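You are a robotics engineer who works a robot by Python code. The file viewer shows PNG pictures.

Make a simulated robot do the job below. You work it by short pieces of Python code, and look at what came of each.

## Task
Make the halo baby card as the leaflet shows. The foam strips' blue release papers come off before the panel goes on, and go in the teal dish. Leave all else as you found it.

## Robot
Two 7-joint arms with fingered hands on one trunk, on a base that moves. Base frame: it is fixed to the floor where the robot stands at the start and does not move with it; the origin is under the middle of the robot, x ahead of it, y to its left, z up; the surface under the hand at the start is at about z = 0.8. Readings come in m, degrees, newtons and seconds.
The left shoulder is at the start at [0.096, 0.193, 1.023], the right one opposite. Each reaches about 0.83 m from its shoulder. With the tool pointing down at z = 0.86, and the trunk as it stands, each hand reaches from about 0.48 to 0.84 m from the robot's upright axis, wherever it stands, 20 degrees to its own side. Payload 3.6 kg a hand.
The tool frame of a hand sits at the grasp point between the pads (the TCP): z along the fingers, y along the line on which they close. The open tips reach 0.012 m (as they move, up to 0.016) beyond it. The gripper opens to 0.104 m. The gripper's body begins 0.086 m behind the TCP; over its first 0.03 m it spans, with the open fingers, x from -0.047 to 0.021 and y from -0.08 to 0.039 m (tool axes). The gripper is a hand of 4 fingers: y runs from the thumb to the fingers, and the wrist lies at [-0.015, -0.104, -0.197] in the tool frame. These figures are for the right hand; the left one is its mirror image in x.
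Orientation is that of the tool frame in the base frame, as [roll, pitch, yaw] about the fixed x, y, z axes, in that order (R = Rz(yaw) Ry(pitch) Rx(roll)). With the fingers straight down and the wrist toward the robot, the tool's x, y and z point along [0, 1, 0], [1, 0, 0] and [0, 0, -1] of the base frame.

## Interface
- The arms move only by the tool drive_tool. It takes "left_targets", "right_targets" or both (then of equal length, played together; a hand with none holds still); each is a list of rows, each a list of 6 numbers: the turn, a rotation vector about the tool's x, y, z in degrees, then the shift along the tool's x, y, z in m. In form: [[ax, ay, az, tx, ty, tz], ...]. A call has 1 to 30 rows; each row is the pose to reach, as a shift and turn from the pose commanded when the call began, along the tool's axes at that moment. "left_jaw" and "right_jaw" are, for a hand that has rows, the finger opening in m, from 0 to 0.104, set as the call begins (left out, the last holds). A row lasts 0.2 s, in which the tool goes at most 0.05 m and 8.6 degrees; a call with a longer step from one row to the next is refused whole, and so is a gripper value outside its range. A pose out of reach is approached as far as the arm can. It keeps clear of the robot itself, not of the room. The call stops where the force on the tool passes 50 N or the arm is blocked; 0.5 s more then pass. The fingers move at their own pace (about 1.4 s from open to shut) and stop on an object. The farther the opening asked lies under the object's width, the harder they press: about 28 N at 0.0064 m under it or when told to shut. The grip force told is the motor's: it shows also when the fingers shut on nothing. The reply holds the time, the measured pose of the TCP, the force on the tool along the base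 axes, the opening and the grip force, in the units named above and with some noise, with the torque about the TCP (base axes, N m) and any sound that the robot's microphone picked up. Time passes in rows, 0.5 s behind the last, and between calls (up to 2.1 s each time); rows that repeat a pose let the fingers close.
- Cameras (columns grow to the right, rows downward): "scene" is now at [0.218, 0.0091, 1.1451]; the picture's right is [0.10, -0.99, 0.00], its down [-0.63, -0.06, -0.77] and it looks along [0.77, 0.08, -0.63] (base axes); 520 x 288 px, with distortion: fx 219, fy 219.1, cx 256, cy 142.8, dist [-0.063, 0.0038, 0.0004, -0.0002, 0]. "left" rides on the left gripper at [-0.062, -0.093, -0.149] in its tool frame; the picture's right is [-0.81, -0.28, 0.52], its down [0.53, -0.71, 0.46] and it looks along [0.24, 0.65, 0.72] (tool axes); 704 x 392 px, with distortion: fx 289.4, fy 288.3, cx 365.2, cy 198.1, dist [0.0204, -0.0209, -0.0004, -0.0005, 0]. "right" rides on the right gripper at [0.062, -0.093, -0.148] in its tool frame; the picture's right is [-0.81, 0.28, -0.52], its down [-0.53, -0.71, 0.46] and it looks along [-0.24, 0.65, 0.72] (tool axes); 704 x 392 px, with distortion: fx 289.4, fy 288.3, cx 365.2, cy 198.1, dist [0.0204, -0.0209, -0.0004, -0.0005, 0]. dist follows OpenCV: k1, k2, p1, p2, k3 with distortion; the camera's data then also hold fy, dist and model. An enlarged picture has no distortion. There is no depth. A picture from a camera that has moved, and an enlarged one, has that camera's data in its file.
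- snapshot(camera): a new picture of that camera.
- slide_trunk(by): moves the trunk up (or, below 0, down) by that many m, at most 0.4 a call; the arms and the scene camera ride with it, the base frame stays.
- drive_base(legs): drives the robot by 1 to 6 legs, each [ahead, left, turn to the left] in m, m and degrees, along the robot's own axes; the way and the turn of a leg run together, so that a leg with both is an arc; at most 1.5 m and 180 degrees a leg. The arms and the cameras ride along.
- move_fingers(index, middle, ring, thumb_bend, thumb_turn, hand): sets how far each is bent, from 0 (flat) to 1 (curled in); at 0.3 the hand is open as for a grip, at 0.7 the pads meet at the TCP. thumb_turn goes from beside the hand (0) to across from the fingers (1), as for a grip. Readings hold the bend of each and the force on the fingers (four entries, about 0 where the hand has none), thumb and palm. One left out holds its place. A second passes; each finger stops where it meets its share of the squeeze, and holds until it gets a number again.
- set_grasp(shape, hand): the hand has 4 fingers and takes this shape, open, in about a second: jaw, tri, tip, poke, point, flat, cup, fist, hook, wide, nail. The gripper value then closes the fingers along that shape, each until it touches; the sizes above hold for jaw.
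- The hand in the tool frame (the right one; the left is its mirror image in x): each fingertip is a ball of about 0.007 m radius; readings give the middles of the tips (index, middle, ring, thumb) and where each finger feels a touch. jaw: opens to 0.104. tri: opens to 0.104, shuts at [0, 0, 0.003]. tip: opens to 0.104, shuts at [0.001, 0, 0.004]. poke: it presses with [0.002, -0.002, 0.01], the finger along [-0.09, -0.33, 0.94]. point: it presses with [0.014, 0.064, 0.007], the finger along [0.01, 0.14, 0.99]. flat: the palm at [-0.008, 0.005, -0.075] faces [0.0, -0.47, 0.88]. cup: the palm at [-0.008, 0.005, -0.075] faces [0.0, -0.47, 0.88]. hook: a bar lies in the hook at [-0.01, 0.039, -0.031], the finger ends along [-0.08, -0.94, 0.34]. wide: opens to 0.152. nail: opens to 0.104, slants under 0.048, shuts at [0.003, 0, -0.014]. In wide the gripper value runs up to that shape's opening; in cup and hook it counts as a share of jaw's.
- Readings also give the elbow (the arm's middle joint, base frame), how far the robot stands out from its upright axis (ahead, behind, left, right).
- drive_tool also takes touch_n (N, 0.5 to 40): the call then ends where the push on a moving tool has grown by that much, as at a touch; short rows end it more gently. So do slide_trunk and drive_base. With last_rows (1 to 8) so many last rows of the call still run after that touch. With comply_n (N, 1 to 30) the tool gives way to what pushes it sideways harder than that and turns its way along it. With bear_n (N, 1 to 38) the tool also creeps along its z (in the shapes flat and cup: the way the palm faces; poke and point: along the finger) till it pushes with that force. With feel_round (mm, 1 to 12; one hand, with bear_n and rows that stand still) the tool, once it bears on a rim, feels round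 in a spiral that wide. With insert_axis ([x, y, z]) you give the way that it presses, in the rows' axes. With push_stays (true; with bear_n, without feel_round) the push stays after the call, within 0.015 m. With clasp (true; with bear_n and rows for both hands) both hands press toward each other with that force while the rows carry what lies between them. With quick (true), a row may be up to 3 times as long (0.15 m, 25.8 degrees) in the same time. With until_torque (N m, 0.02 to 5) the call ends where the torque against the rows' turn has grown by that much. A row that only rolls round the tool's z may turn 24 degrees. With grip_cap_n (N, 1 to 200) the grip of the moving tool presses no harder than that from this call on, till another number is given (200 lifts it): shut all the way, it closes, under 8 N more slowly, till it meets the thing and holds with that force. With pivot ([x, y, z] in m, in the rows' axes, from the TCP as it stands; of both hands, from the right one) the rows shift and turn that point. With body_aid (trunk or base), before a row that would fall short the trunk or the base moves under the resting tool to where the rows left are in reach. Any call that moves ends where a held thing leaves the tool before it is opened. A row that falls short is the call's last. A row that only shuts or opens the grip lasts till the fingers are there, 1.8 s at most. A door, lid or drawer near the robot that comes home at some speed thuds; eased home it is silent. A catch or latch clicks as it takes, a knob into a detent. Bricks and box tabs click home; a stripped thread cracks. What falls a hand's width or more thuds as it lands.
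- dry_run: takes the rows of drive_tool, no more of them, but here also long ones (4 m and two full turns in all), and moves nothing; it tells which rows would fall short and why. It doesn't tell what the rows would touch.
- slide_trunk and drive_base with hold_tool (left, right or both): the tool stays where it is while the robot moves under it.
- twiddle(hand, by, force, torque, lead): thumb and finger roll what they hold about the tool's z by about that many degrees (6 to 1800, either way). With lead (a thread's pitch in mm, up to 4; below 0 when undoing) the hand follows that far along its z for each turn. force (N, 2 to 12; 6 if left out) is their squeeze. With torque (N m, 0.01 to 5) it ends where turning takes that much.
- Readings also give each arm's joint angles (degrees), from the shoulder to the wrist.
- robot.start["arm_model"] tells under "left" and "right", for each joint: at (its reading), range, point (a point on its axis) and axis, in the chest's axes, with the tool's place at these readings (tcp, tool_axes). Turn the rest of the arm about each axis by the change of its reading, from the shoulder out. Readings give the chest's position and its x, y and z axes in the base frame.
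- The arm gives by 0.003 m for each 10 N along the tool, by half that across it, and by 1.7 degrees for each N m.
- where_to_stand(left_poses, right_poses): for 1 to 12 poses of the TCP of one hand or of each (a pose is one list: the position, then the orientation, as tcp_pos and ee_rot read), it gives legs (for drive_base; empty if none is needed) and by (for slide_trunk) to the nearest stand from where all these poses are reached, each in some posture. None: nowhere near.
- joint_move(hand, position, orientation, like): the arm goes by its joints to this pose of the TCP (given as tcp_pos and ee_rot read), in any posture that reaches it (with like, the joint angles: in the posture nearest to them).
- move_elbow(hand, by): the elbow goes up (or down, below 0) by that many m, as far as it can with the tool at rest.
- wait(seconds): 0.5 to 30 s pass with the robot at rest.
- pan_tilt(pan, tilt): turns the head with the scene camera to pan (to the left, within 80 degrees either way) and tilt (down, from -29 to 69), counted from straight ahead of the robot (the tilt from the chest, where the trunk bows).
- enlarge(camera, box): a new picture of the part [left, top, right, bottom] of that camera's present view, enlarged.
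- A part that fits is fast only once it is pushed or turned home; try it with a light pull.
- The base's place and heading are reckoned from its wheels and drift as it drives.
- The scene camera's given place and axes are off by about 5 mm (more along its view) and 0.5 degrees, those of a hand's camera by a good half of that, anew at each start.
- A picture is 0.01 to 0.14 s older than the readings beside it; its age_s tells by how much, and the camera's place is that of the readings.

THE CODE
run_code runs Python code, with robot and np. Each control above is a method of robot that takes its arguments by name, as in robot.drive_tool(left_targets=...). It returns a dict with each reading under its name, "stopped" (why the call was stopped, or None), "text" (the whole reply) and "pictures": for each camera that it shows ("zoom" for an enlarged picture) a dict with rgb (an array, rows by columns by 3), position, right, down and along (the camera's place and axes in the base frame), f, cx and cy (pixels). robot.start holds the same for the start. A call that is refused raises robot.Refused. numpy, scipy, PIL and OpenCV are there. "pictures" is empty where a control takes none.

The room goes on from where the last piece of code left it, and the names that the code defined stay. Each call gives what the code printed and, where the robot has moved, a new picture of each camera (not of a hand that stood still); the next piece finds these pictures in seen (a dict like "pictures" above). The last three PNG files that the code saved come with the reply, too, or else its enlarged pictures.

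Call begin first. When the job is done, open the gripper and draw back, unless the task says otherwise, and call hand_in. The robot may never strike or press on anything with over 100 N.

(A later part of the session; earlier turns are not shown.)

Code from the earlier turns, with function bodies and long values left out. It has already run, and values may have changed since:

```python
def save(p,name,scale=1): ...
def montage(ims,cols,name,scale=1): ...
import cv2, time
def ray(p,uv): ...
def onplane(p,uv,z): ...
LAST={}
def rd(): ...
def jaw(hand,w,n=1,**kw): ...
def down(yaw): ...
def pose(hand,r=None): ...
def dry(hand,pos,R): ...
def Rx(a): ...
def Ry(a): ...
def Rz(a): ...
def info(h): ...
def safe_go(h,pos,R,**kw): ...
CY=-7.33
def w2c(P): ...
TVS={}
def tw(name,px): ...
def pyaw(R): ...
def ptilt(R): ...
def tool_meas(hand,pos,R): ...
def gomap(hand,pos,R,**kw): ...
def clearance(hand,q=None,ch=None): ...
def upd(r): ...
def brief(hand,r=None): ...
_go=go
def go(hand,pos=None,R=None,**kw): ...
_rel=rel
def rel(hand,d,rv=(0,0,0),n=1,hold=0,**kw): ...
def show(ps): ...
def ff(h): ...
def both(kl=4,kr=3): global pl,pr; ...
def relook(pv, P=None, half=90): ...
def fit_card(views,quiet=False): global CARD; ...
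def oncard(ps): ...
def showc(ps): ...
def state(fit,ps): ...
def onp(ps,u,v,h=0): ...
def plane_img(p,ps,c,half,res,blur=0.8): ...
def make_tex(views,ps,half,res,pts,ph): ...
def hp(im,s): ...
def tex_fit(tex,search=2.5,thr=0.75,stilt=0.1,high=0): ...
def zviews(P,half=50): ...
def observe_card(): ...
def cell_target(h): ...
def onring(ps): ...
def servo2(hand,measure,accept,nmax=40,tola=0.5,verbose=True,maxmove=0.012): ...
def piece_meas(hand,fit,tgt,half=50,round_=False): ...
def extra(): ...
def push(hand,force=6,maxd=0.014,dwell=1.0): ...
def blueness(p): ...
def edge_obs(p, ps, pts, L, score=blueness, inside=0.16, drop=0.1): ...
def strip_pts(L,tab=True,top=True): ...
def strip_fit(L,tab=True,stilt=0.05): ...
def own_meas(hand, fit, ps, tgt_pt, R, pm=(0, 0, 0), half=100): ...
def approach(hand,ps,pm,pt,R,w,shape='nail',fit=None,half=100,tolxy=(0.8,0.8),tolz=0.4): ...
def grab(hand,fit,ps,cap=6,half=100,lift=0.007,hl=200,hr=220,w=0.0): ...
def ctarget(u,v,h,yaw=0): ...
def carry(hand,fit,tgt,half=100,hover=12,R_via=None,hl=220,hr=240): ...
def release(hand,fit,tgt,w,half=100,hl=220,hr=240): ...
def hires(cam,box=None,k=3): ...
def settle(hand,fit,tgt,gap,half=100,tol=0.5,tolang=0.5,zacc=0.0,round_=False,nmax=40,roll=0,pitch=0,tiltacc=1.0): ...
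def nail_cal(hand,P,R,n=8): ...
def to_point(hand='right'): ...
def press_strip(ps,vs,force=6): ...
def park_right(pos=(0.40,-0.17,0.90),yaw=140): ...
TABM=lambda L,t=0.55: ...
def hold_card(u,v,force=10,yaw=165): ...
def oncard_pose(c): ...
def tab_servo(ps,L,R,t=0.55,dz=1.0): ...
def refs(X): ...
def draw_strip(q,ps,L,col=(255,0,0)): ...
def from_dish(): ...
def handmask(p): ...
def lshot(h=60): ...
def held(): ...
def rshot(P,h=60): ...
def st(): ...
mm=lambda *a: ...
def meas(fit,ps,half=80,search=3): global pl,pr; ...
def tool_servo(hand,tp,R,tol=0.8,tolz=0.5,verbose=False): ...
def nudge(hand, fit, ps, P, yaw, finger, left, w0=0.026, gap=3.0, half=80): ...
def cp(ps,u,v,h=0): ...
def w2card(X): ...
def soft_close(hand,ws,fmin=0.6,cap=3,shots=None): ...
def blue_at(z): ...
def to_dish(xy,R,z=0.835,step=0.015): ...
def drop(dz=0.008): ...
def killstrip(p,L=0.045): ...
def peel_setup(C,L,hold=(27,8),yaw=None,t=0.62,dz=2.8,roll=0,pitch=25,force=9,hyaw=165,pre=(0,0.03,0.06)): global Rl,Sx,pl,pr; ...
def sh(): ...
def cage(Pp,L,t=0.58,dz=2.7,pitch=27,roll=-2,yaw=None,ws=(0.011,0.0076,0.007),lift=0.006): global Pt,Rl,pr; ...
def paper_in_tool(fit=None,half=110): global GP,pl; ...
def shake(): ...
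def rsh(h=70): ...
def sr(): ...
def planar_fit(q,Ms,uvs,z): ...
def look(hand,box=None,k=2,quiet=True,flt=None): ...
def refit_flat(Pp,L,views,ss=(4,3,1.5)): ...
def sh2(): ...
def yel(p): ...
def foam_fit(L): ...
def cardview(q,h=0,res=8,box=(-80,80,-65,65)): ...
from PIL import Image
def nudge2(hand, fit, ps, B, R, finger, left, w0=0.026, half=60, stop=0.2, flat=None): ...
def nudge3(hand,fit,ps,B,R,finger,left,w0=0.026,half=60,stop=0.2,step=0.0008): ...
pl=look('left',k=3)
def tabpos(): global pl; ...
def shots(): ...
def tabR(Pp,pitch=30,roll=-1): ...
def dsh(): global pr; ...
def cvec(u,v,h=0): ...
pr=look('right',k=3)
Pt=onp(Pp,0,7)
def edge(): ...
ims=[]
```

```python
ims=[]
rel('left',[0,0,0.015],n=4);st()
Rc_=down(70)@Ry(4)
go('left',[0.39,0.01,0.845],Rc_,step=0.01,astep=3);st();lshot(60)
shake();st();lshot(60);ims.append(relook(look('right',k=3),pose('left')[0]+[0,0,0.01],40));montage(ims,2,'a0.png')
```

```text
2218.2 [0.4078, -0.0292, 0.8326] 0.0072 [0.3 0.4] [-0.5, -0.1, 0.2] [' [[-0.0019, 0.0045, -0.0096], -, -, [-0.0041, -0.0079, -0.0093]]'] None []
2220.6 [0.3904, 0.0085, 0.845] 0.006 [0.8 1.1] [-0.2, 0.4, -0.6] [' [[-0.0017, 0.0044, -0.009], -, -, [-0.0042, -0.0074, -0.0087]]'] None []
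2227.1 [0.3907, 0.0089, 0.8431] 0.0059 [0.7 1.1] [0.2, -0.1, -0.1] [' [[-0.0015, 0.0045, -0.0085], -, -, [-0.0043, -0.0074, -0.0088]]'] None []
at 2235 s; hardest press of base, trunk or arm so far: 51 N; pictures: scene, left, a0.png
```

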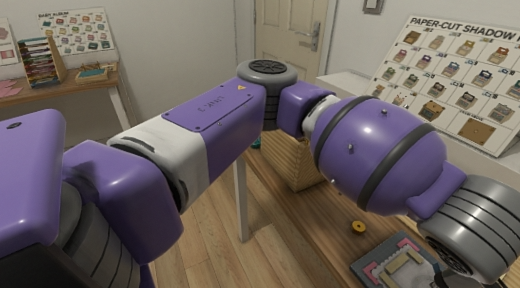

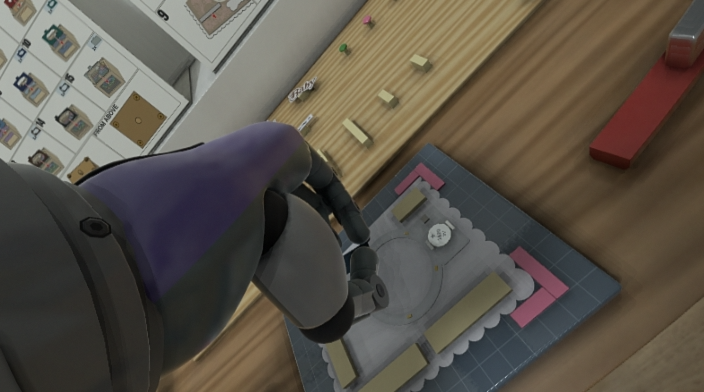

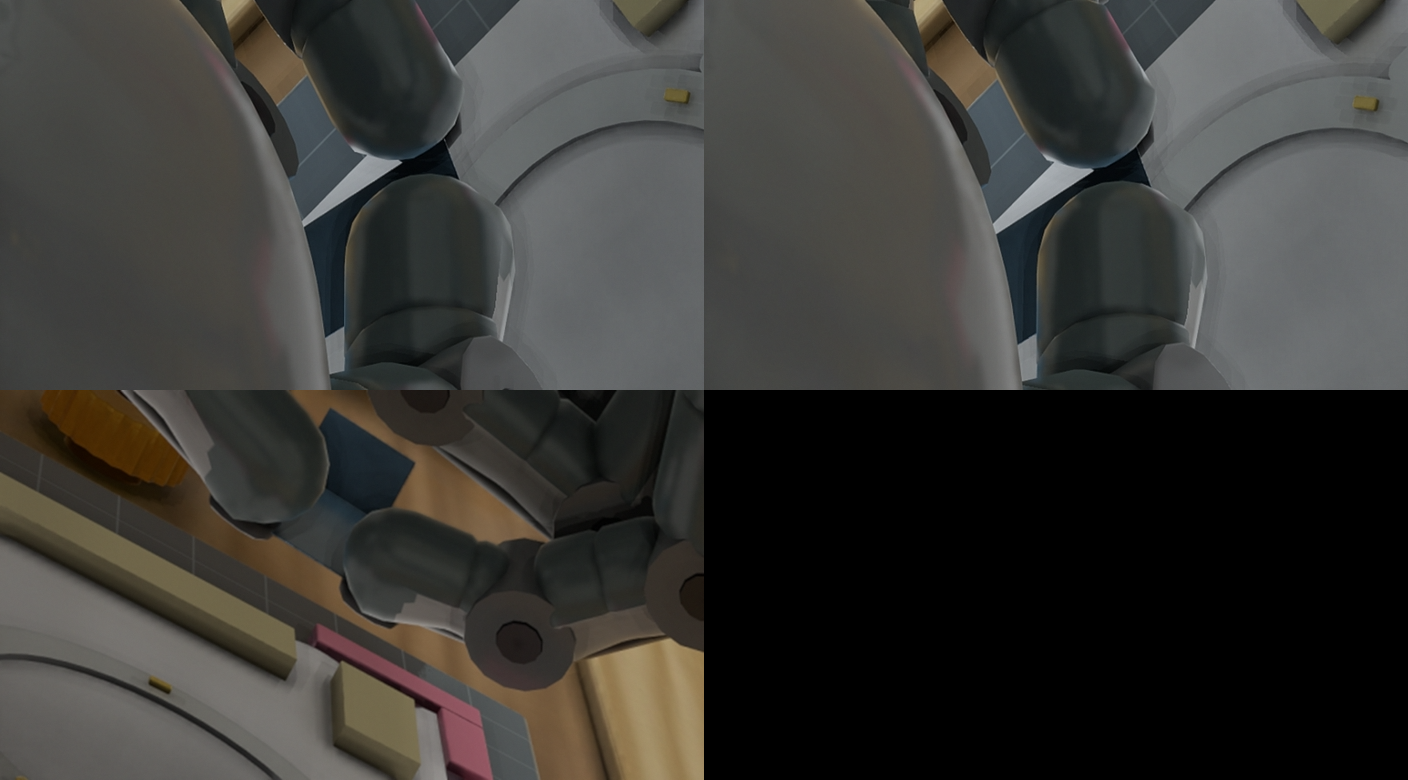

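```python
ims=[]
Rd=down(80)@Ry(4)
def chk():
    held()
    if ff('left')[[0,4]].max()<0.2: raise RuntimeError('paper?')
go('left',[0.39,0.03,0.90],Rc_,step=0.018);chk()
safe_go('left',[0.42,0.15,1.0],Rd,step=0.018);chk()
print(dry('left',[0.425,0.54,1.0],Rd).split('\n')[0])
_go('left',[0.425,0.54,1.0],Rd,step=0.02);chk()
_go('left',[0.425,0.54,0.89],Rd,step=0.018);chk()
save(hires('left',[300,120,640,392],3),'a0.png')
```

```text
[0.3898, 0.0298, 0.8997] [0.7 1.1] 0.0059 None
[0.4179, 0.1509, 1.001] [0.7 1.2] 0.0059 None
every row is in reach
[0.4258, 0.5388, 0.9998] [0.7 0.9] 0.0059 None
left t=2248.7 pos=[0.4247, 0.5401, 0.887] rot=[-179.7, -4.1, 80.1] F=[-0.3, -0.3, 0.5] w=0.0059 gf=1.2 ff=[0.7, 0.0, 0.0, 0.0, 1.1, 0.0]
   err [-0.0003  0.0001 -0.003 ]
[0.4247, 0.5401, 0.887] [0.7 1.1] 0.0059 None
at 2252 s; hardest press of base, trunk or arm so far: 51 N; pictures: scene, left, a0.png
```

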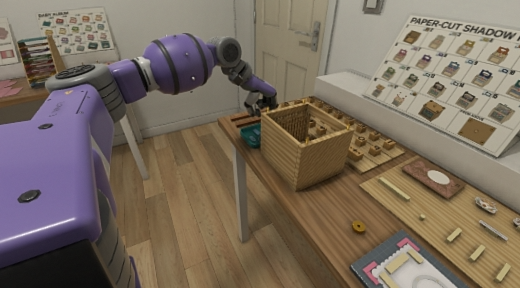

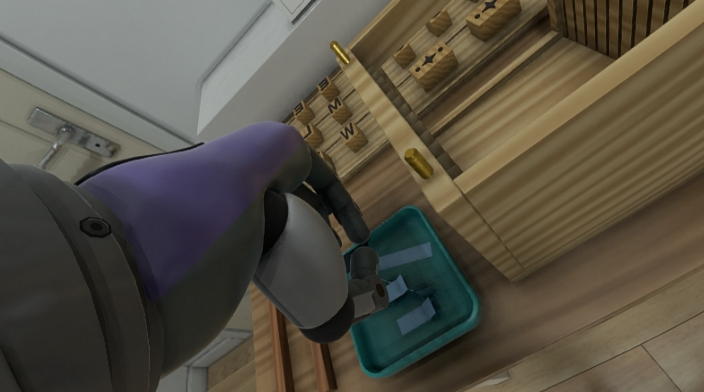

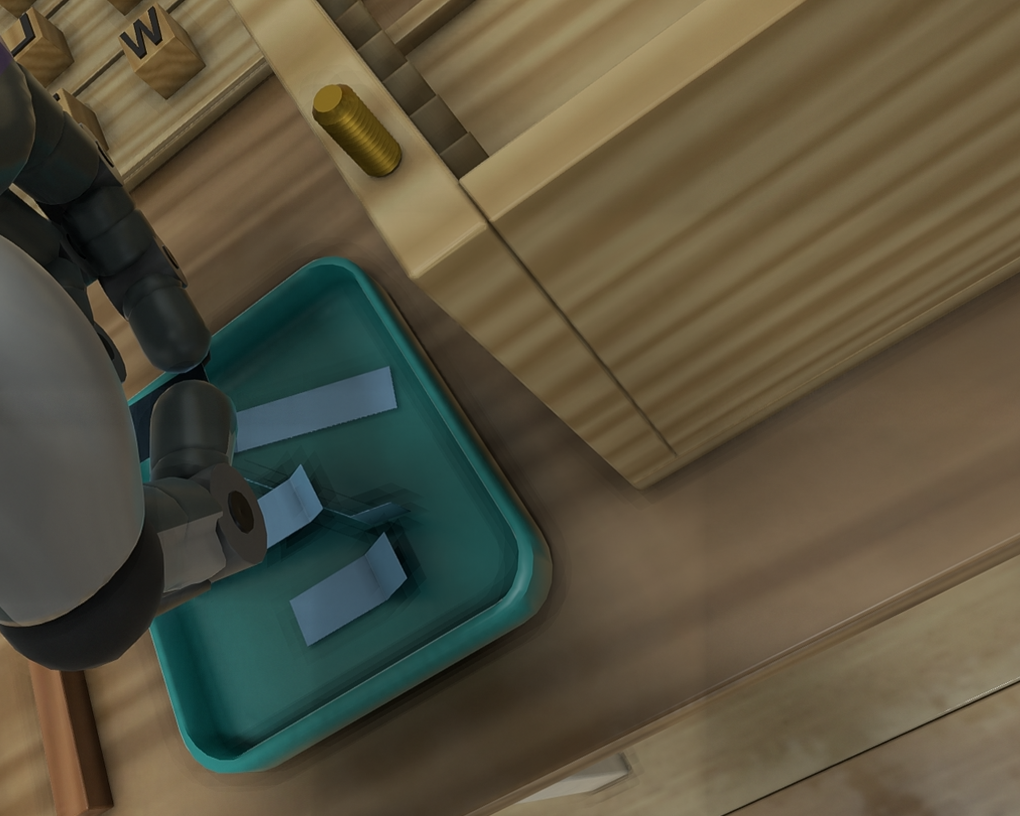

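```python
_go('left',[0.425,0.553,0.885],Rd);chk()
_go('left',[0.425,0.553,0.832],Rd,touch_n=3);chk()
_rel('left',[0,0,-0.011],n=5,touch_n=2.5);brief('left')
jaw('left',0.022,6,grip_cap_n=3);brief('left')
_go('left',pose('left')[0]+[0,0.004,0.04]);_go('left',[0.43,0.575,0.95],down(80))
save(hires('left',[340,180,600,392],3),'a0.png')
```

```text
left t=2255.1 pos=[0.4246, 0.5532, 0.8891] rot=[179.6, -3.6, 80.1] F=[0.3, 0.7, -0.6] w=0.0059 gf=1.4 ff=[0.7, 0.1, 0.0, 0.1, 1.1, 0.0]
   err [-0.0004  0.0002  0.0041]
[0.4246, 0.5532, 0.8891] [0.7 1.1] 0.0059 None
[0.4257, 0.5527, 0.8303] [0.8 1. ] 0.0059 None
left t=2259.6 pos=[0.4243, 0.5534, 0.8223] rot=[-179.8, -4.0, 80.0] F=[-0.2, -0.8, 0.1] w=0.0059 gf=1.1 ff=[0.6, 0.0, 0.1, 0.0, 0.9, 0.0]
left t=2261.8 pos=[0.4244, 0.5533, 0.8224] rot=[-179.8, -4.0, 80.0] F=[-0.08, -0.05, 0.07] w=0.0221 gf=0.1 ff=[0.0, 0.0, 0.0, 0.0, 0.1, 0.0]
left t=2262.9 pos=[0.4241, 0.554, 0.8607] rot=[-179.8, -4.0, 80.0] F=[-0.2, -0.1, -0.6] w=0.0221 gf=0.1 ff=[0.1, 0.0, 0.0, 0.1, 0.0, 0.0]
   err [-0.0003 -0.0033 -0.0017]
left t=2264.4 pos=[0.4326, 0.5801, 0.9531] rot=[180.0, 0.0, 79.6] F=[-0.3, 0.4, -0.6] w=0.0221 gf=0.0 ff=[0.0, 0.0, 0.1, 0.1, 0.0, 0.1]
   err [0.0026 0.0051 0.0031]
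at 2267 s; hardest press of base, trunk or arm so far: 51 N; pictures: scene, left, a0.png
```

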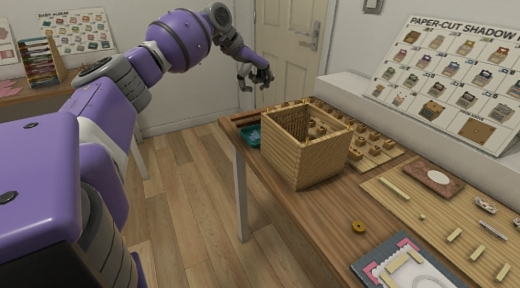

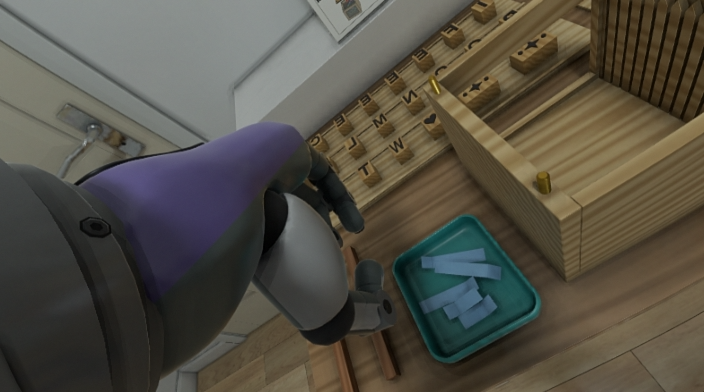

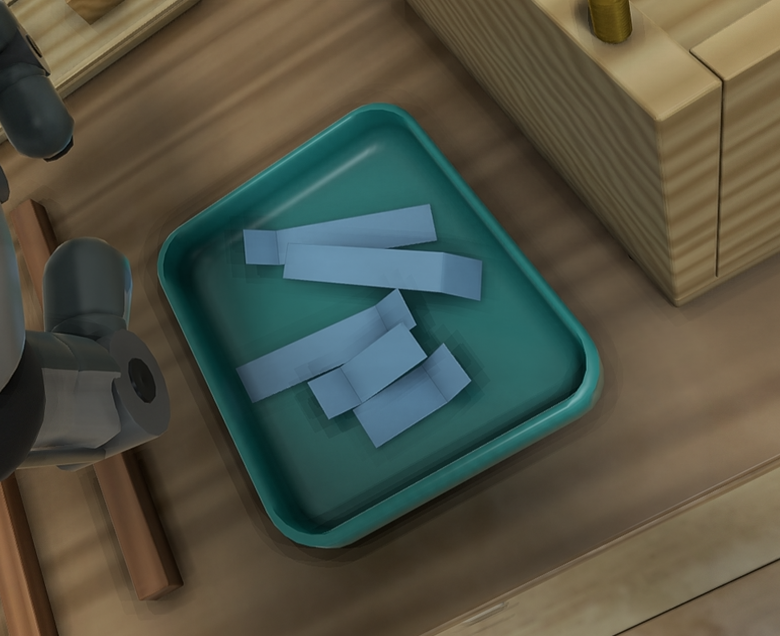

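```python
from_dish()
safe_go('left',[0.46,0.16,0.95],down(35))
upd(robot.set_grasp(shape='nail',hand='right'));jaw('right',0.03,3)
safe_go('right',[0.44,-0.15,0.90],down(110)@Rx(-15))
safe_go('right',[0.53,-0.06,0.87],down(112)@Rx(-25))
both(3,3);fit_card([pl,pr])
PC=np.array([0.687,0.134,0.8146])
save(relook(pr,PC,90),'a0.png');save(pl,'a1.png');print(TVS['panel'][0] if False else '',[tw('panel',p_) for p_ in [(79,38),(1093,43),(1088,836),(75,831)]])
```

```text
left t=2272.8 pos=[0.4095, 0.3292, 1.0257] rot=[-180.0, -0.2, 80.2] F=[0.5, -0.2, 0.3] w=0.0221 gf=0.1 ff=[0.0, 0.0, 0.0, 0.0, 0.1, 0.1]
   err [-0.0005 -0.0008 -0.0043]
left t=2275.4 pos=[0.407, 0.0981, 1.0353] rot=[-179.8, -0.1, 50.2] F=[0.0, -1.2, 0.1] w=0.0221 gf=0.1 ff=[0.0, 0.0, 0.0, 0.0, 0.1, 0.0]
   err [-0.003  -0.0019  0.0053]
card pos [0.38   0.0219 0.8114] card [0.17 0.06] z-card 0.23 yaw-card 0.00 tilt [-0.  0.] 29 0.09
 [array([[0.7448, 0.1909]]), array([[0.7287, 0.0652]]), array([[0.6304, 0.0779]]), array([[0.6464, 0.2035]])]
at 2284 s; hardest press of base, trunk or arm so far: 51 N; pictures: scene, right, left, a0.png, a1.png
```

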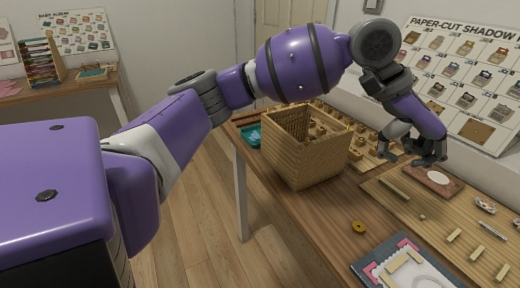

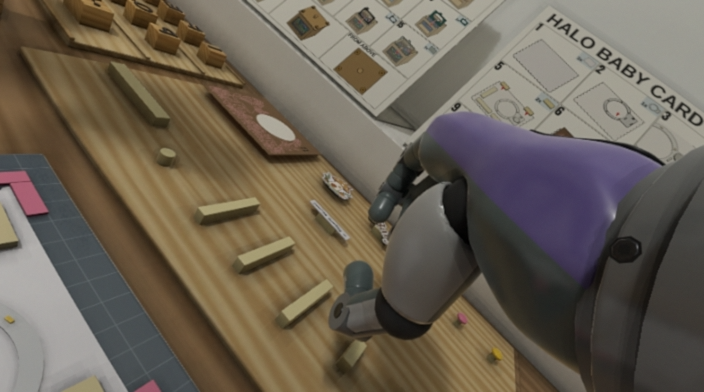

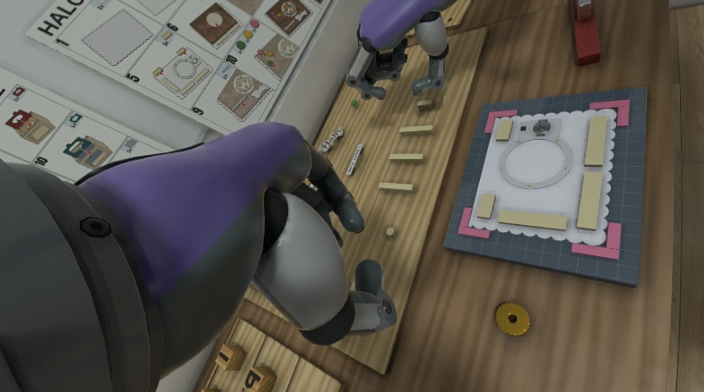

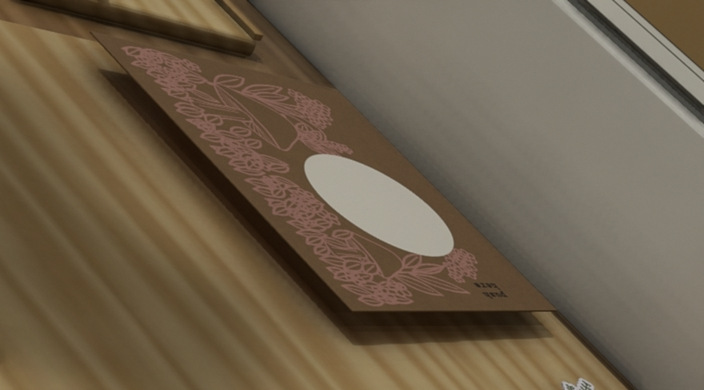

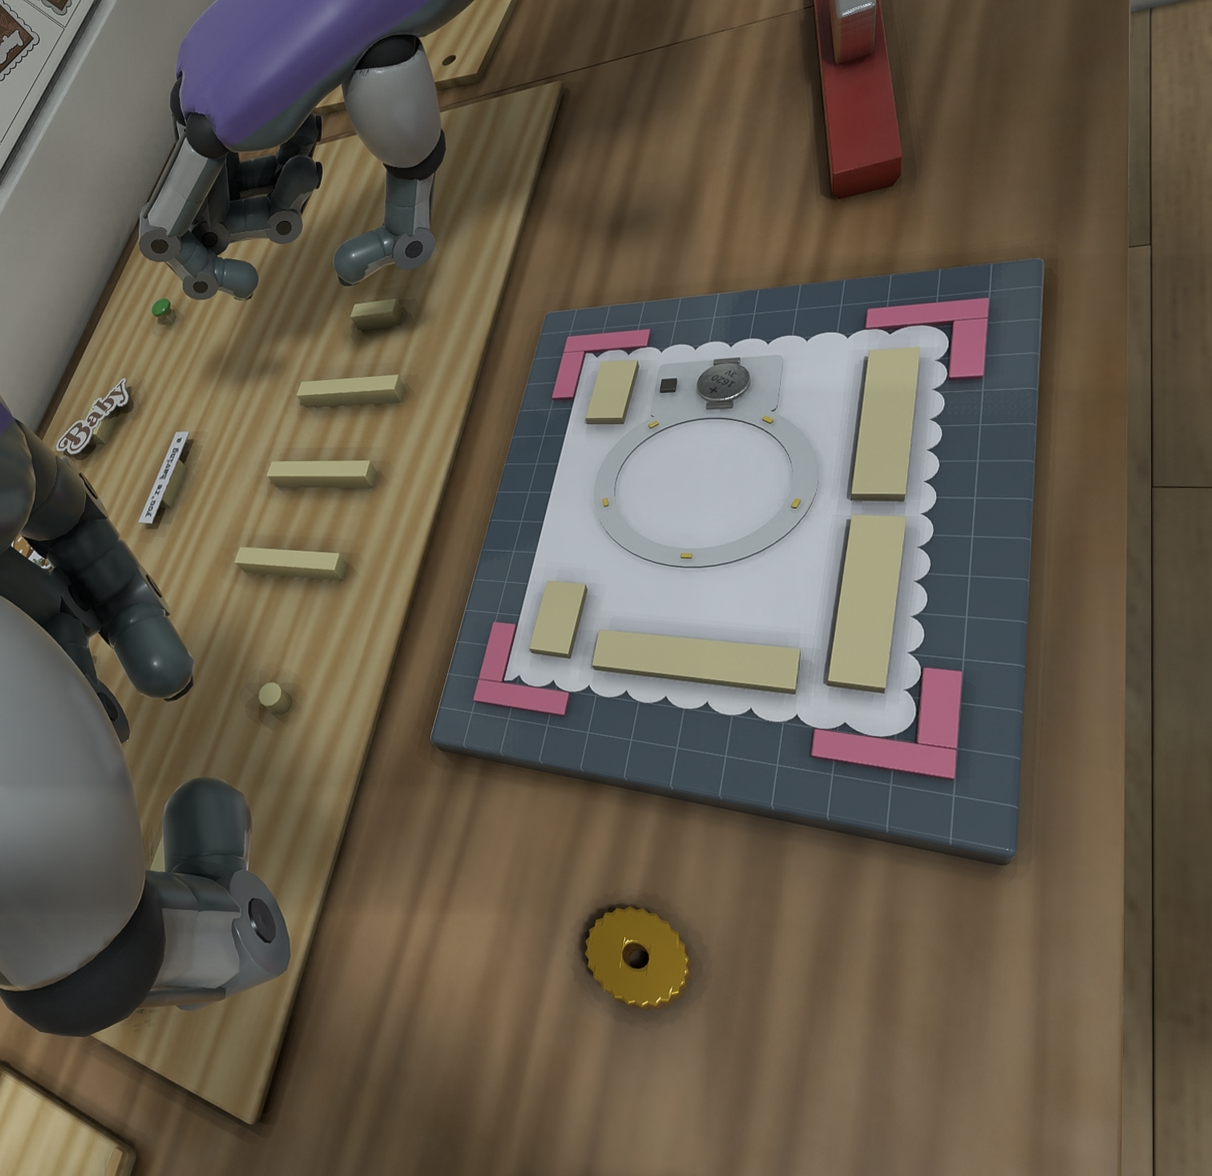

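```python
upd(robot.set_grasp(shape='jaw',hand='right'));rd()
safe_go('right',[0.53,-0.04,0.92],down(83))
jaw('right',0.098,5,grip_cap_n=6)
safe_go('left',[0.55,0.22,0.97],down(20)@Rx(-25))
both(3,3);print(LAST['right_fingertips'],LAST['right_bend'],clearance('left'))
c,Rq=pose('right');save(relook(pl,c+[0,0,0.02],110),'a0.png');save(pl,'a1.png');save(relook(pr,PC,130),'a2.png')
```

```text
elbow raised; predicted clearance 0.023 -> 0.023
box clearance only 0.022
[[0.0056, 0.0562, 0.0032], [-0.0115, 0.0556, 0.0048], [-0.0278, 0.0558, 0.0002], [-0.0005, -0.0567, 0.0023]] [0.32, 0.32, 0.33, 0.33, 0.97] 0.02219371035046694
at 2292 s; hardest press of base, trunk or arm so far: 51 N; pictures: scene, right, left, a0.png, a1.png, a2.png
```

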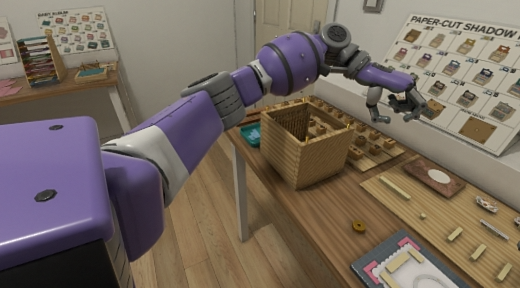

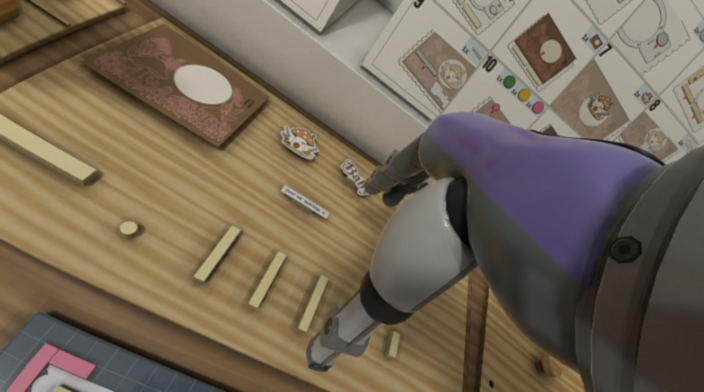

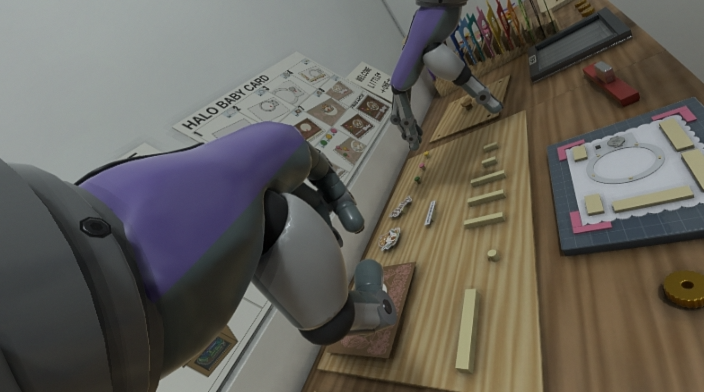

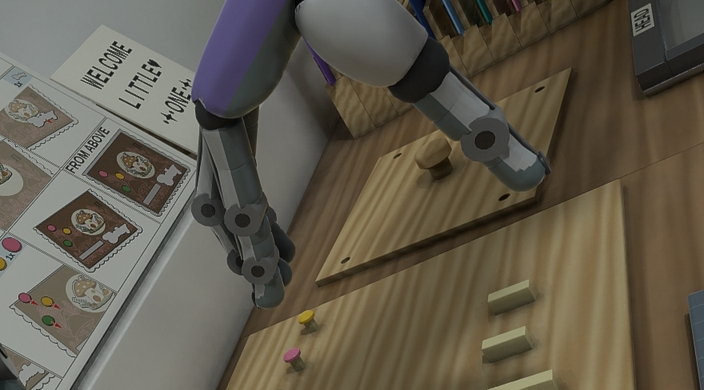

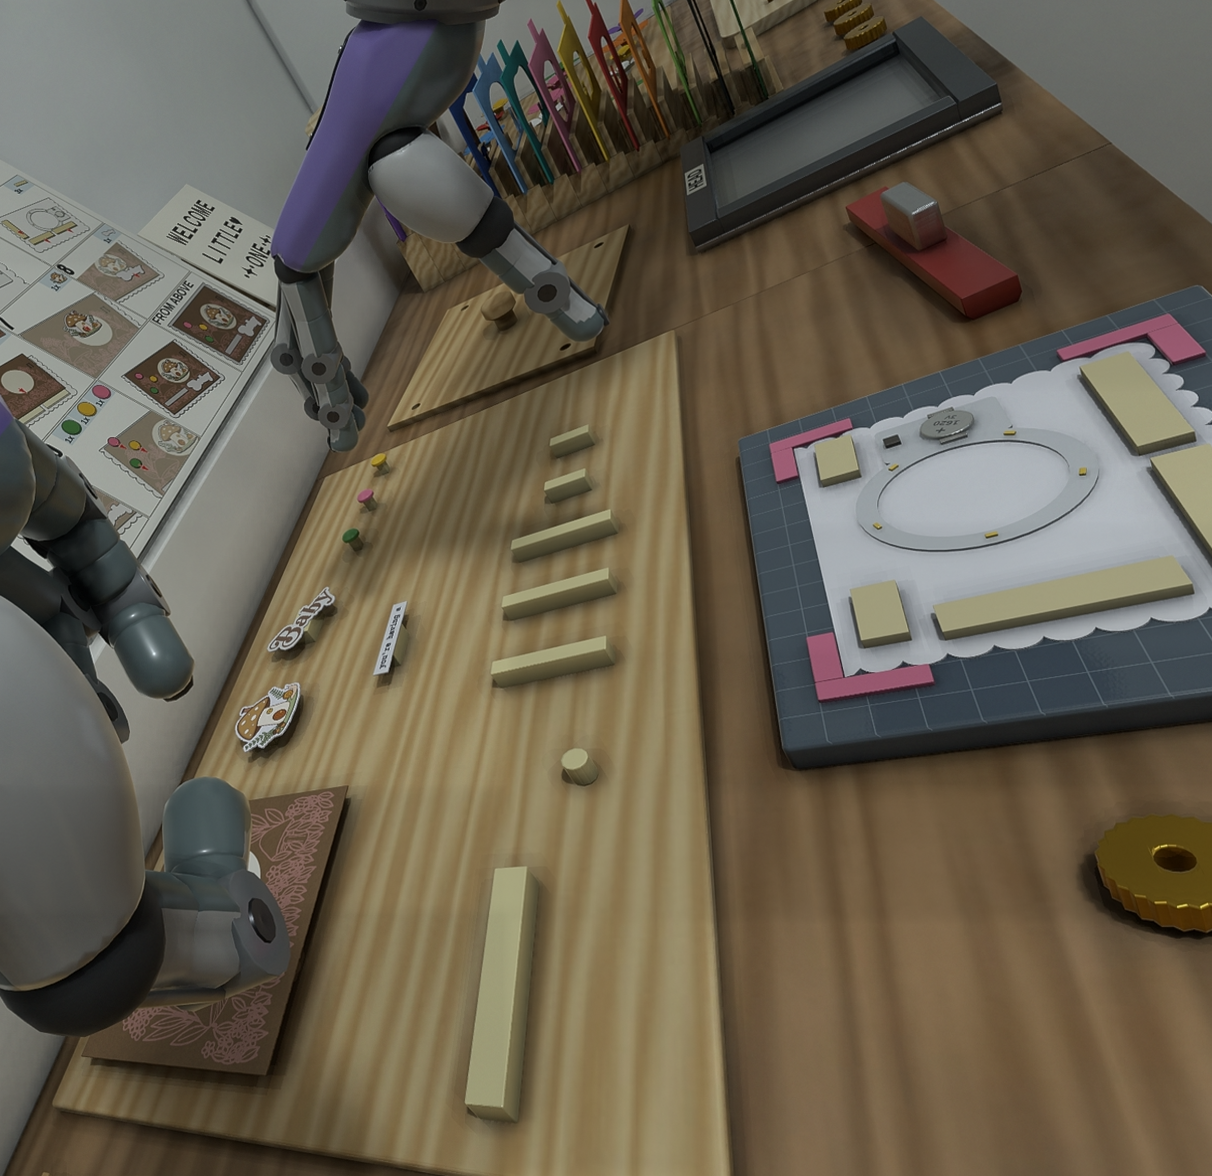

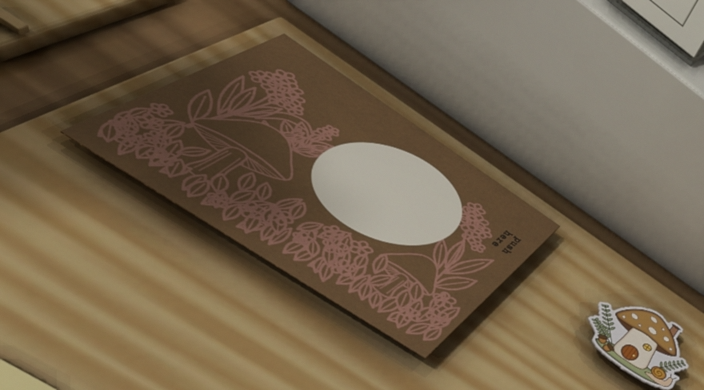

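```python
z0=relook(pl,c+[0,0,0.02],110);z2=relook(pr,PC,130)
c,Rq=pr['tcp']
def ontool(p,uv,x):
    d=ray(p,np.array(uv,float))[0];o=np.array(p['position']);n=Rq[:,0];t=(x/1000+n@c-n@o)/(n@d);return (Rq.T@(o+t*d-c)*1000).round(1)
print('thumb IP',ontool(z0,(485,140),8),'tip',ontool(z0,(521,171),0),'MCP',ontool(z0,(420,75),0))
print('index PIP',ontool(z0,(245,220),14),'DIP',ontool(z0,(257,271),14),'tip',ontool(z0,(269,293),6))
PAN0=(np.r_[np.mean([tw('panel',p_)[0] for p_ in [(79,38),(1093,43),(1088,836),(75,831)]],0),0.8146],Rz(-7.3-90))
def inpan(X): return (PAN0[1].T@(X-PAN0[0])*1000).round(1)
for uv in [(290,0),(704,292)]: print('ledge base',inpan(onplane(z2,np.array(uv,float),0.798)))
for uv in [(0,1105),(200,745),(400,290)]: print('ledge base L',inpan(onplane(pl,np.array(uv,float),0.798)))
for uv in [(283,34),(559,225),(425,359),(61,131)]: print('corner',inpan(onplane(z2,np.array(uv,float),0.8146)))
for z in (0.85,0.87,0.89,0.91): print(z,inpan(onplane(z2,np.array((592,0.)),z)),inpan(onplane(z2,np.array((704,100.)),z)),inpan(onplane(pl,np.array((140,565.)),z)))
```

```text
thumb IP [  8.  -52.4 -16. ] tip [  0.  -57.    4.3] MCP [ -0.  -40.9 -46.8]
index PIP [ 14.   41.9 -32.6] DIP [14.  50.2 -9.7] tip [ 6.  55.3  5.3]
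ledge base [-89.3  88.2 -16.6]
ledge base [130.5  89.6 -16.6]
ledge base L [-82.  110.7 -16.6]
ledge base L [127.2  83.3 -16.6]
ledge base L [793.2  87.1 -16.6]
corner [-63.4  49.    0. ]
corner [62.7 49.9  0. ]
corner [ 63.5 -50.    0. ]
corner [-63.4 -49.5   0. ]
0.85 [  9.7 158.   35.4] [ 78.8 148.9  35.4] [281.7 176.1  35.4]
0.87 [ 21.6 122.4  55.4] [ 84.2 114.1  55.4] [240.  135.   55.4]
0.89 [33.5 86.7 75.4] [89.6 79.4 75.4] [198.2  93.9  75.4]
0.91 [45.4 51.1 95.4] [95.1 44.6 95.4] [156.4  52.8  95.4]
at 2292 s; hardest press of base, trunk or arm so far: 51 N; pictures: 10436_zoom.png, 10437_zoom.png
```

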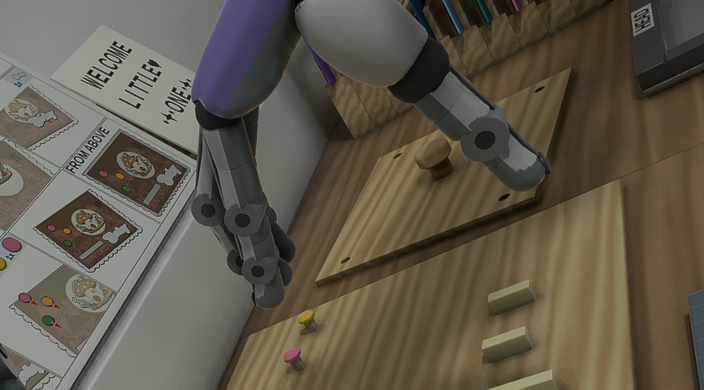

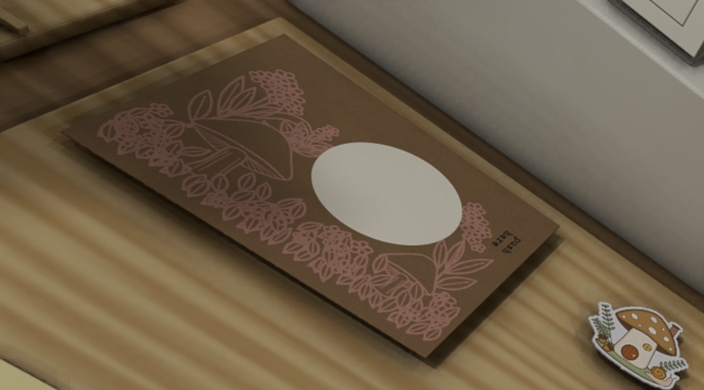

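```python
print(TVS.keys())
safe_go('left',[0.50,0.16,0.99],down(45))
safe_go('right',[0.53,-0.02,0.93],down(55)@Rx(-25))
save(hires('right',[60,0,460,260],3),'a0.png')
```

```text
dict_keys(['panel', 'ring', 'strips', 'cell'])
left t=2294.1 pos=[0.4997, 0.1628, 0.9868] rot=[179.8, -0.2, 45.5] F=[-0.5, -1.2, 0.5] w=0.0221 gf=0.0 ff=[0.0, 0.0, 0.0, 0.0, 0.0, 0.1]
   err [-0.0003  0.0028 -0.0032]
at 2296 s; hardest press of base, trunk or arm so far: 51 N; pictures: scene, right, left, a0.png
```

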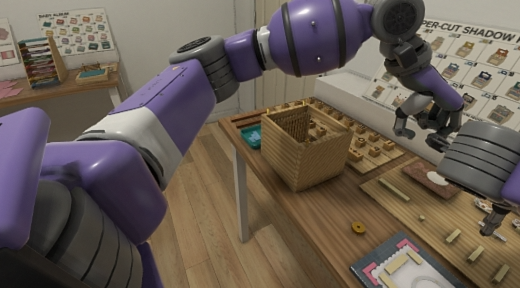

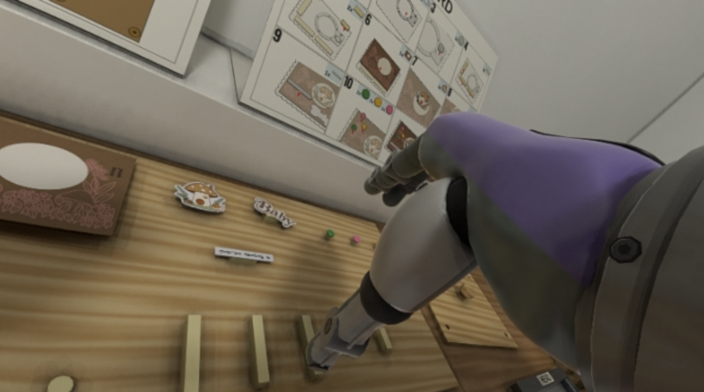

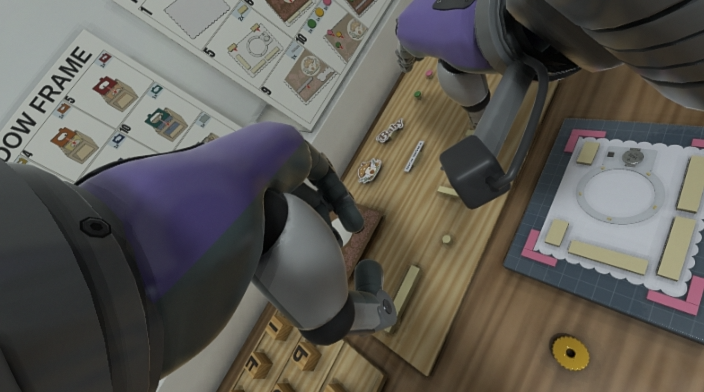

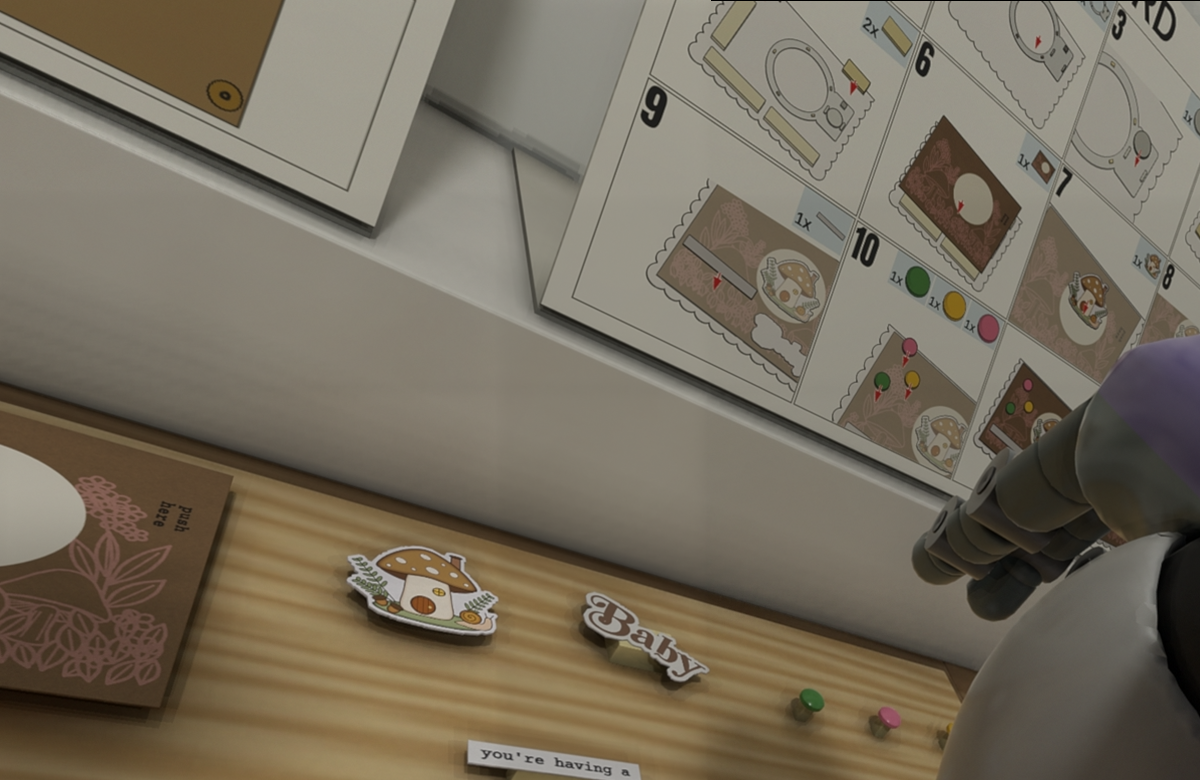

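```python
res=0.2;half=(68,54);nu=int(round(half[0]/res));nv=int(round(half[1]/res))
src=np.float32([(79,38),(1093,43),(1088,836),(75,831)]);dst=np.float32([(nu+u/res,nv-v/res) for u,v in [(-63.35,49.65),(63.35,49.65),(63.35,-49.65),(-63.35,-49.65)]])
Tp=cv2.GaussianBlur(cv2.warpPerspective(np.asarray(TVS['panel']['im']).astype('uint8'),cv2.getPerspectiveTransform(src,dst),(2*nu+1,2*nv+1),flags=cv2.INTER_AREA),(0,0),0.8).astype('f4')
pts=[(u,v) for u in range(-52,53,13) for v in (-40,-28)]+[(-52,-14),(-38,-12),(-24,-14),(-50,2),(-36,4),(-22,6),(-50,18),(-36,20),(-38,33),(-22,22),(52,-14),(40,-14),(52,0),(41,2),(40,16),(52,22),(40,26)]
texP=dict(T=Tp,half=half,res=res,pts=pts,ph=5.5);fitP=tex_fit(texP,search=3.0,thr=0.7,stilt=0.05)
ps,n,e=fitP([z2],PAN0);print(show(ps),n,e)
im=Tp.astype('uint8').copy()
for u,v in pts: cv2.circle(im,(int(nu+u/res),int(nv-v/res)),3,(0,255,0),-1)
Image.fromarray(im).save('a1.png')
safe_go('right',[0.50,-0.14,0.93],down(110)@Rx(-15))
upd(robot.set_grasp(shape='jaw',hand='left'));rd();jaw('left',0.104,3,grip_cap_n=4)
print(LAST['left_fingertips'])
RP=down(CY+90)@Rx(-1.0);tpP=PAN0[0]-RP@np.array([0.0015,0,0.002])
print(tpP,dry('left',tpP,RP).split('\n')[0])
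safe_go('left',tpP+[-0.06,0,0.11],RP);print(clearance('left'))
safe_go('left',tpP+[-0.004,0,0.05],RP);print(clearance('left'));info('left')
both(3,3);qs=[relook(pl,PAN0[0],130),relook(pr,PAN0[0],90)];montage(qs,2,'a0.png')
for v_ in ([qs[0]],[qs[1]],qs):
    ps,n,e=fitP(v_,PAN0);print(inpan(ps[0]),pyaw(ps[1]),ptilt(ps[1]),n,e)
```

```text
pos [0.6877 0.1345 0.8145] card [-150.75  290.85] z-card 3.29 yaw-card 0.07 tilt [ 0.  -0.1] 35 0.02825223325675097
[[-0.0059, 0.0592, 0.0025], [0.0115, 0.0592, 0.004], [0.0275, 0.059, 0.0003], [0.0002, -0.0598, 0.0025]]
[0.6874 0.1329 0.8166] every row is in reach
left t=2302.4 pos=[0.6273, 0.128, 0.9272] rot=[179.3, 0.2, 82.5] F=[0.1, 0.9, -1.1] w=0.1038 gf=0.1 ff=[0.0, 0.0, 0.0, 0.1, 0.0, 0.0]
   err [-0.0001 -0.0049  0.0006]
0.0814420446857469
0.053320382015499906
left [121.8, 17.0, -85.3, 42.0, 72.3, -54.9, 21.7] elbow [0.3028, 0.2575, 1.0588] chest [-0.0175, 0.0005, 1.0812]
[-0.   0.1 -0.1] -7.2784772746649375 [-0.0879 -0.0619] 19 0.05362726458002953
[-0.2  0.2 -0.2] -7.272968699099507 [ 0.0112 -0.0451] 35 0.031047652069275955
[ 0.   0.  -0.1] -7.295001359224694 [ 0.0232 -0.0662] 54 0.060271194551575036
at 2303 s; hardest press of base, trunk or arm so far: 51 N; pictures: scene, right, left, a1.png, a0.png
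```

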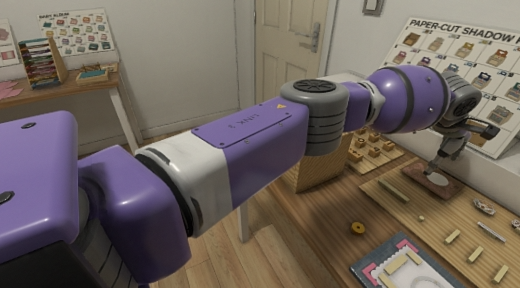

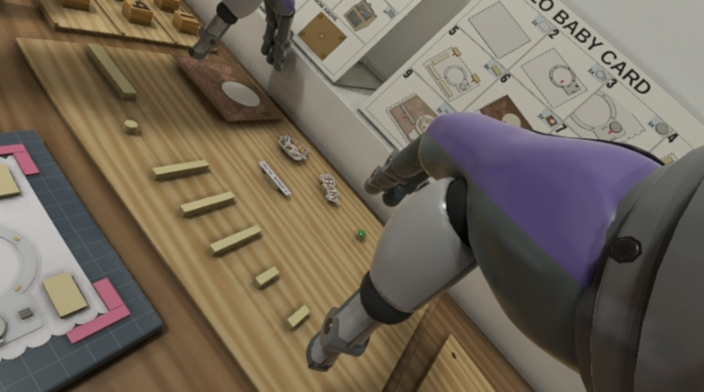

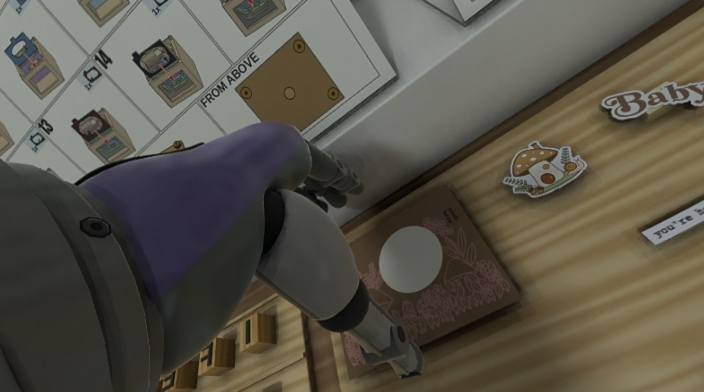

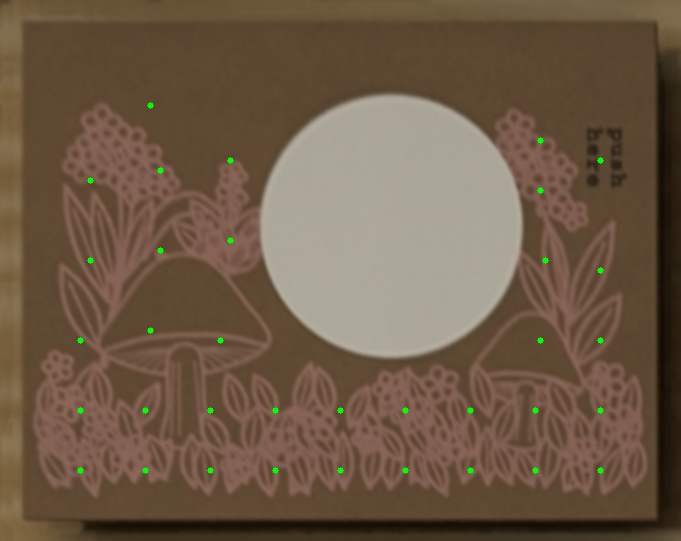

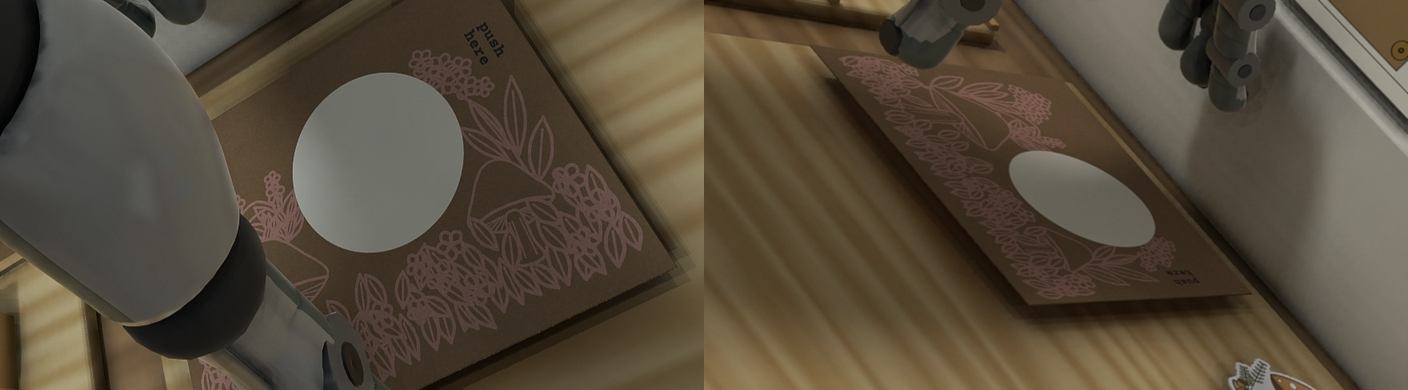

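```python
PAN0=ps
tpP=PAN0[0]-RP@np.array([0.0015,0,0.0011])
gomap('left',tpP+[0,0,0.022],RP)
m=tool_meas('left',tpP,RP);e,a,_=m();print(e*1000,a)
rel('left',-e+[0,0,0.014],-a,n=3);e,a,_=m();print(e*1000,a)
rel('left',-e+[0,0,0.002],-a,n=8,touch_n=2.5);st()
ok=servo2('left',m,lambda e,a,k:abs(e[0])<1.2 and abs(e[1])<0.5+0.02*k and abs(e[2])<0.4+0.02*k and np.linalg.norm(a)<0.7,tola=0.6);st();print(ff('left'),clearance('left'))
both(3,3);qs=[relook(pl,PAN0[0],150),relook(pr,PAN0[0],70)];montage(qs,2,'a0.png')
```

```text
[ 2.0136  0.6427 21.6928] [-0.0347 -0.2061  0.3045]
[ 0.947  -0.0106 15.8439] [ 0.2216  0.2396 -0.2387]
2307.1 [0.6868, 0.133, 0.8205] 0.1038 [0. 0.] [0.1, -0.4, -1.2] [] None []
   0 [-1.81  0.19  1.  ] [-0.04 -0.19 -0.22] [0. 0.] -1.2
   1 [ 0.46  0.25 -0.18] [-0.07 -0.15 -0.19] [0. 0.] -0.1
servo ok after 1 [ 0.46  0.25 -0.18] [-0.07 -0.15 -0.19]
2307.8 [0.6881, 0.1314, 0.8177] 0.1038 [0. 0.] [-0.4, 0.1, -0.1] [] None []
[0.  0.  0.  0.1 0.  0. ] 0.03214906914637286
at 2308 s; hardest press of base, trunk or arm so far: 51 N; pictures: scene, left, a0.png
```

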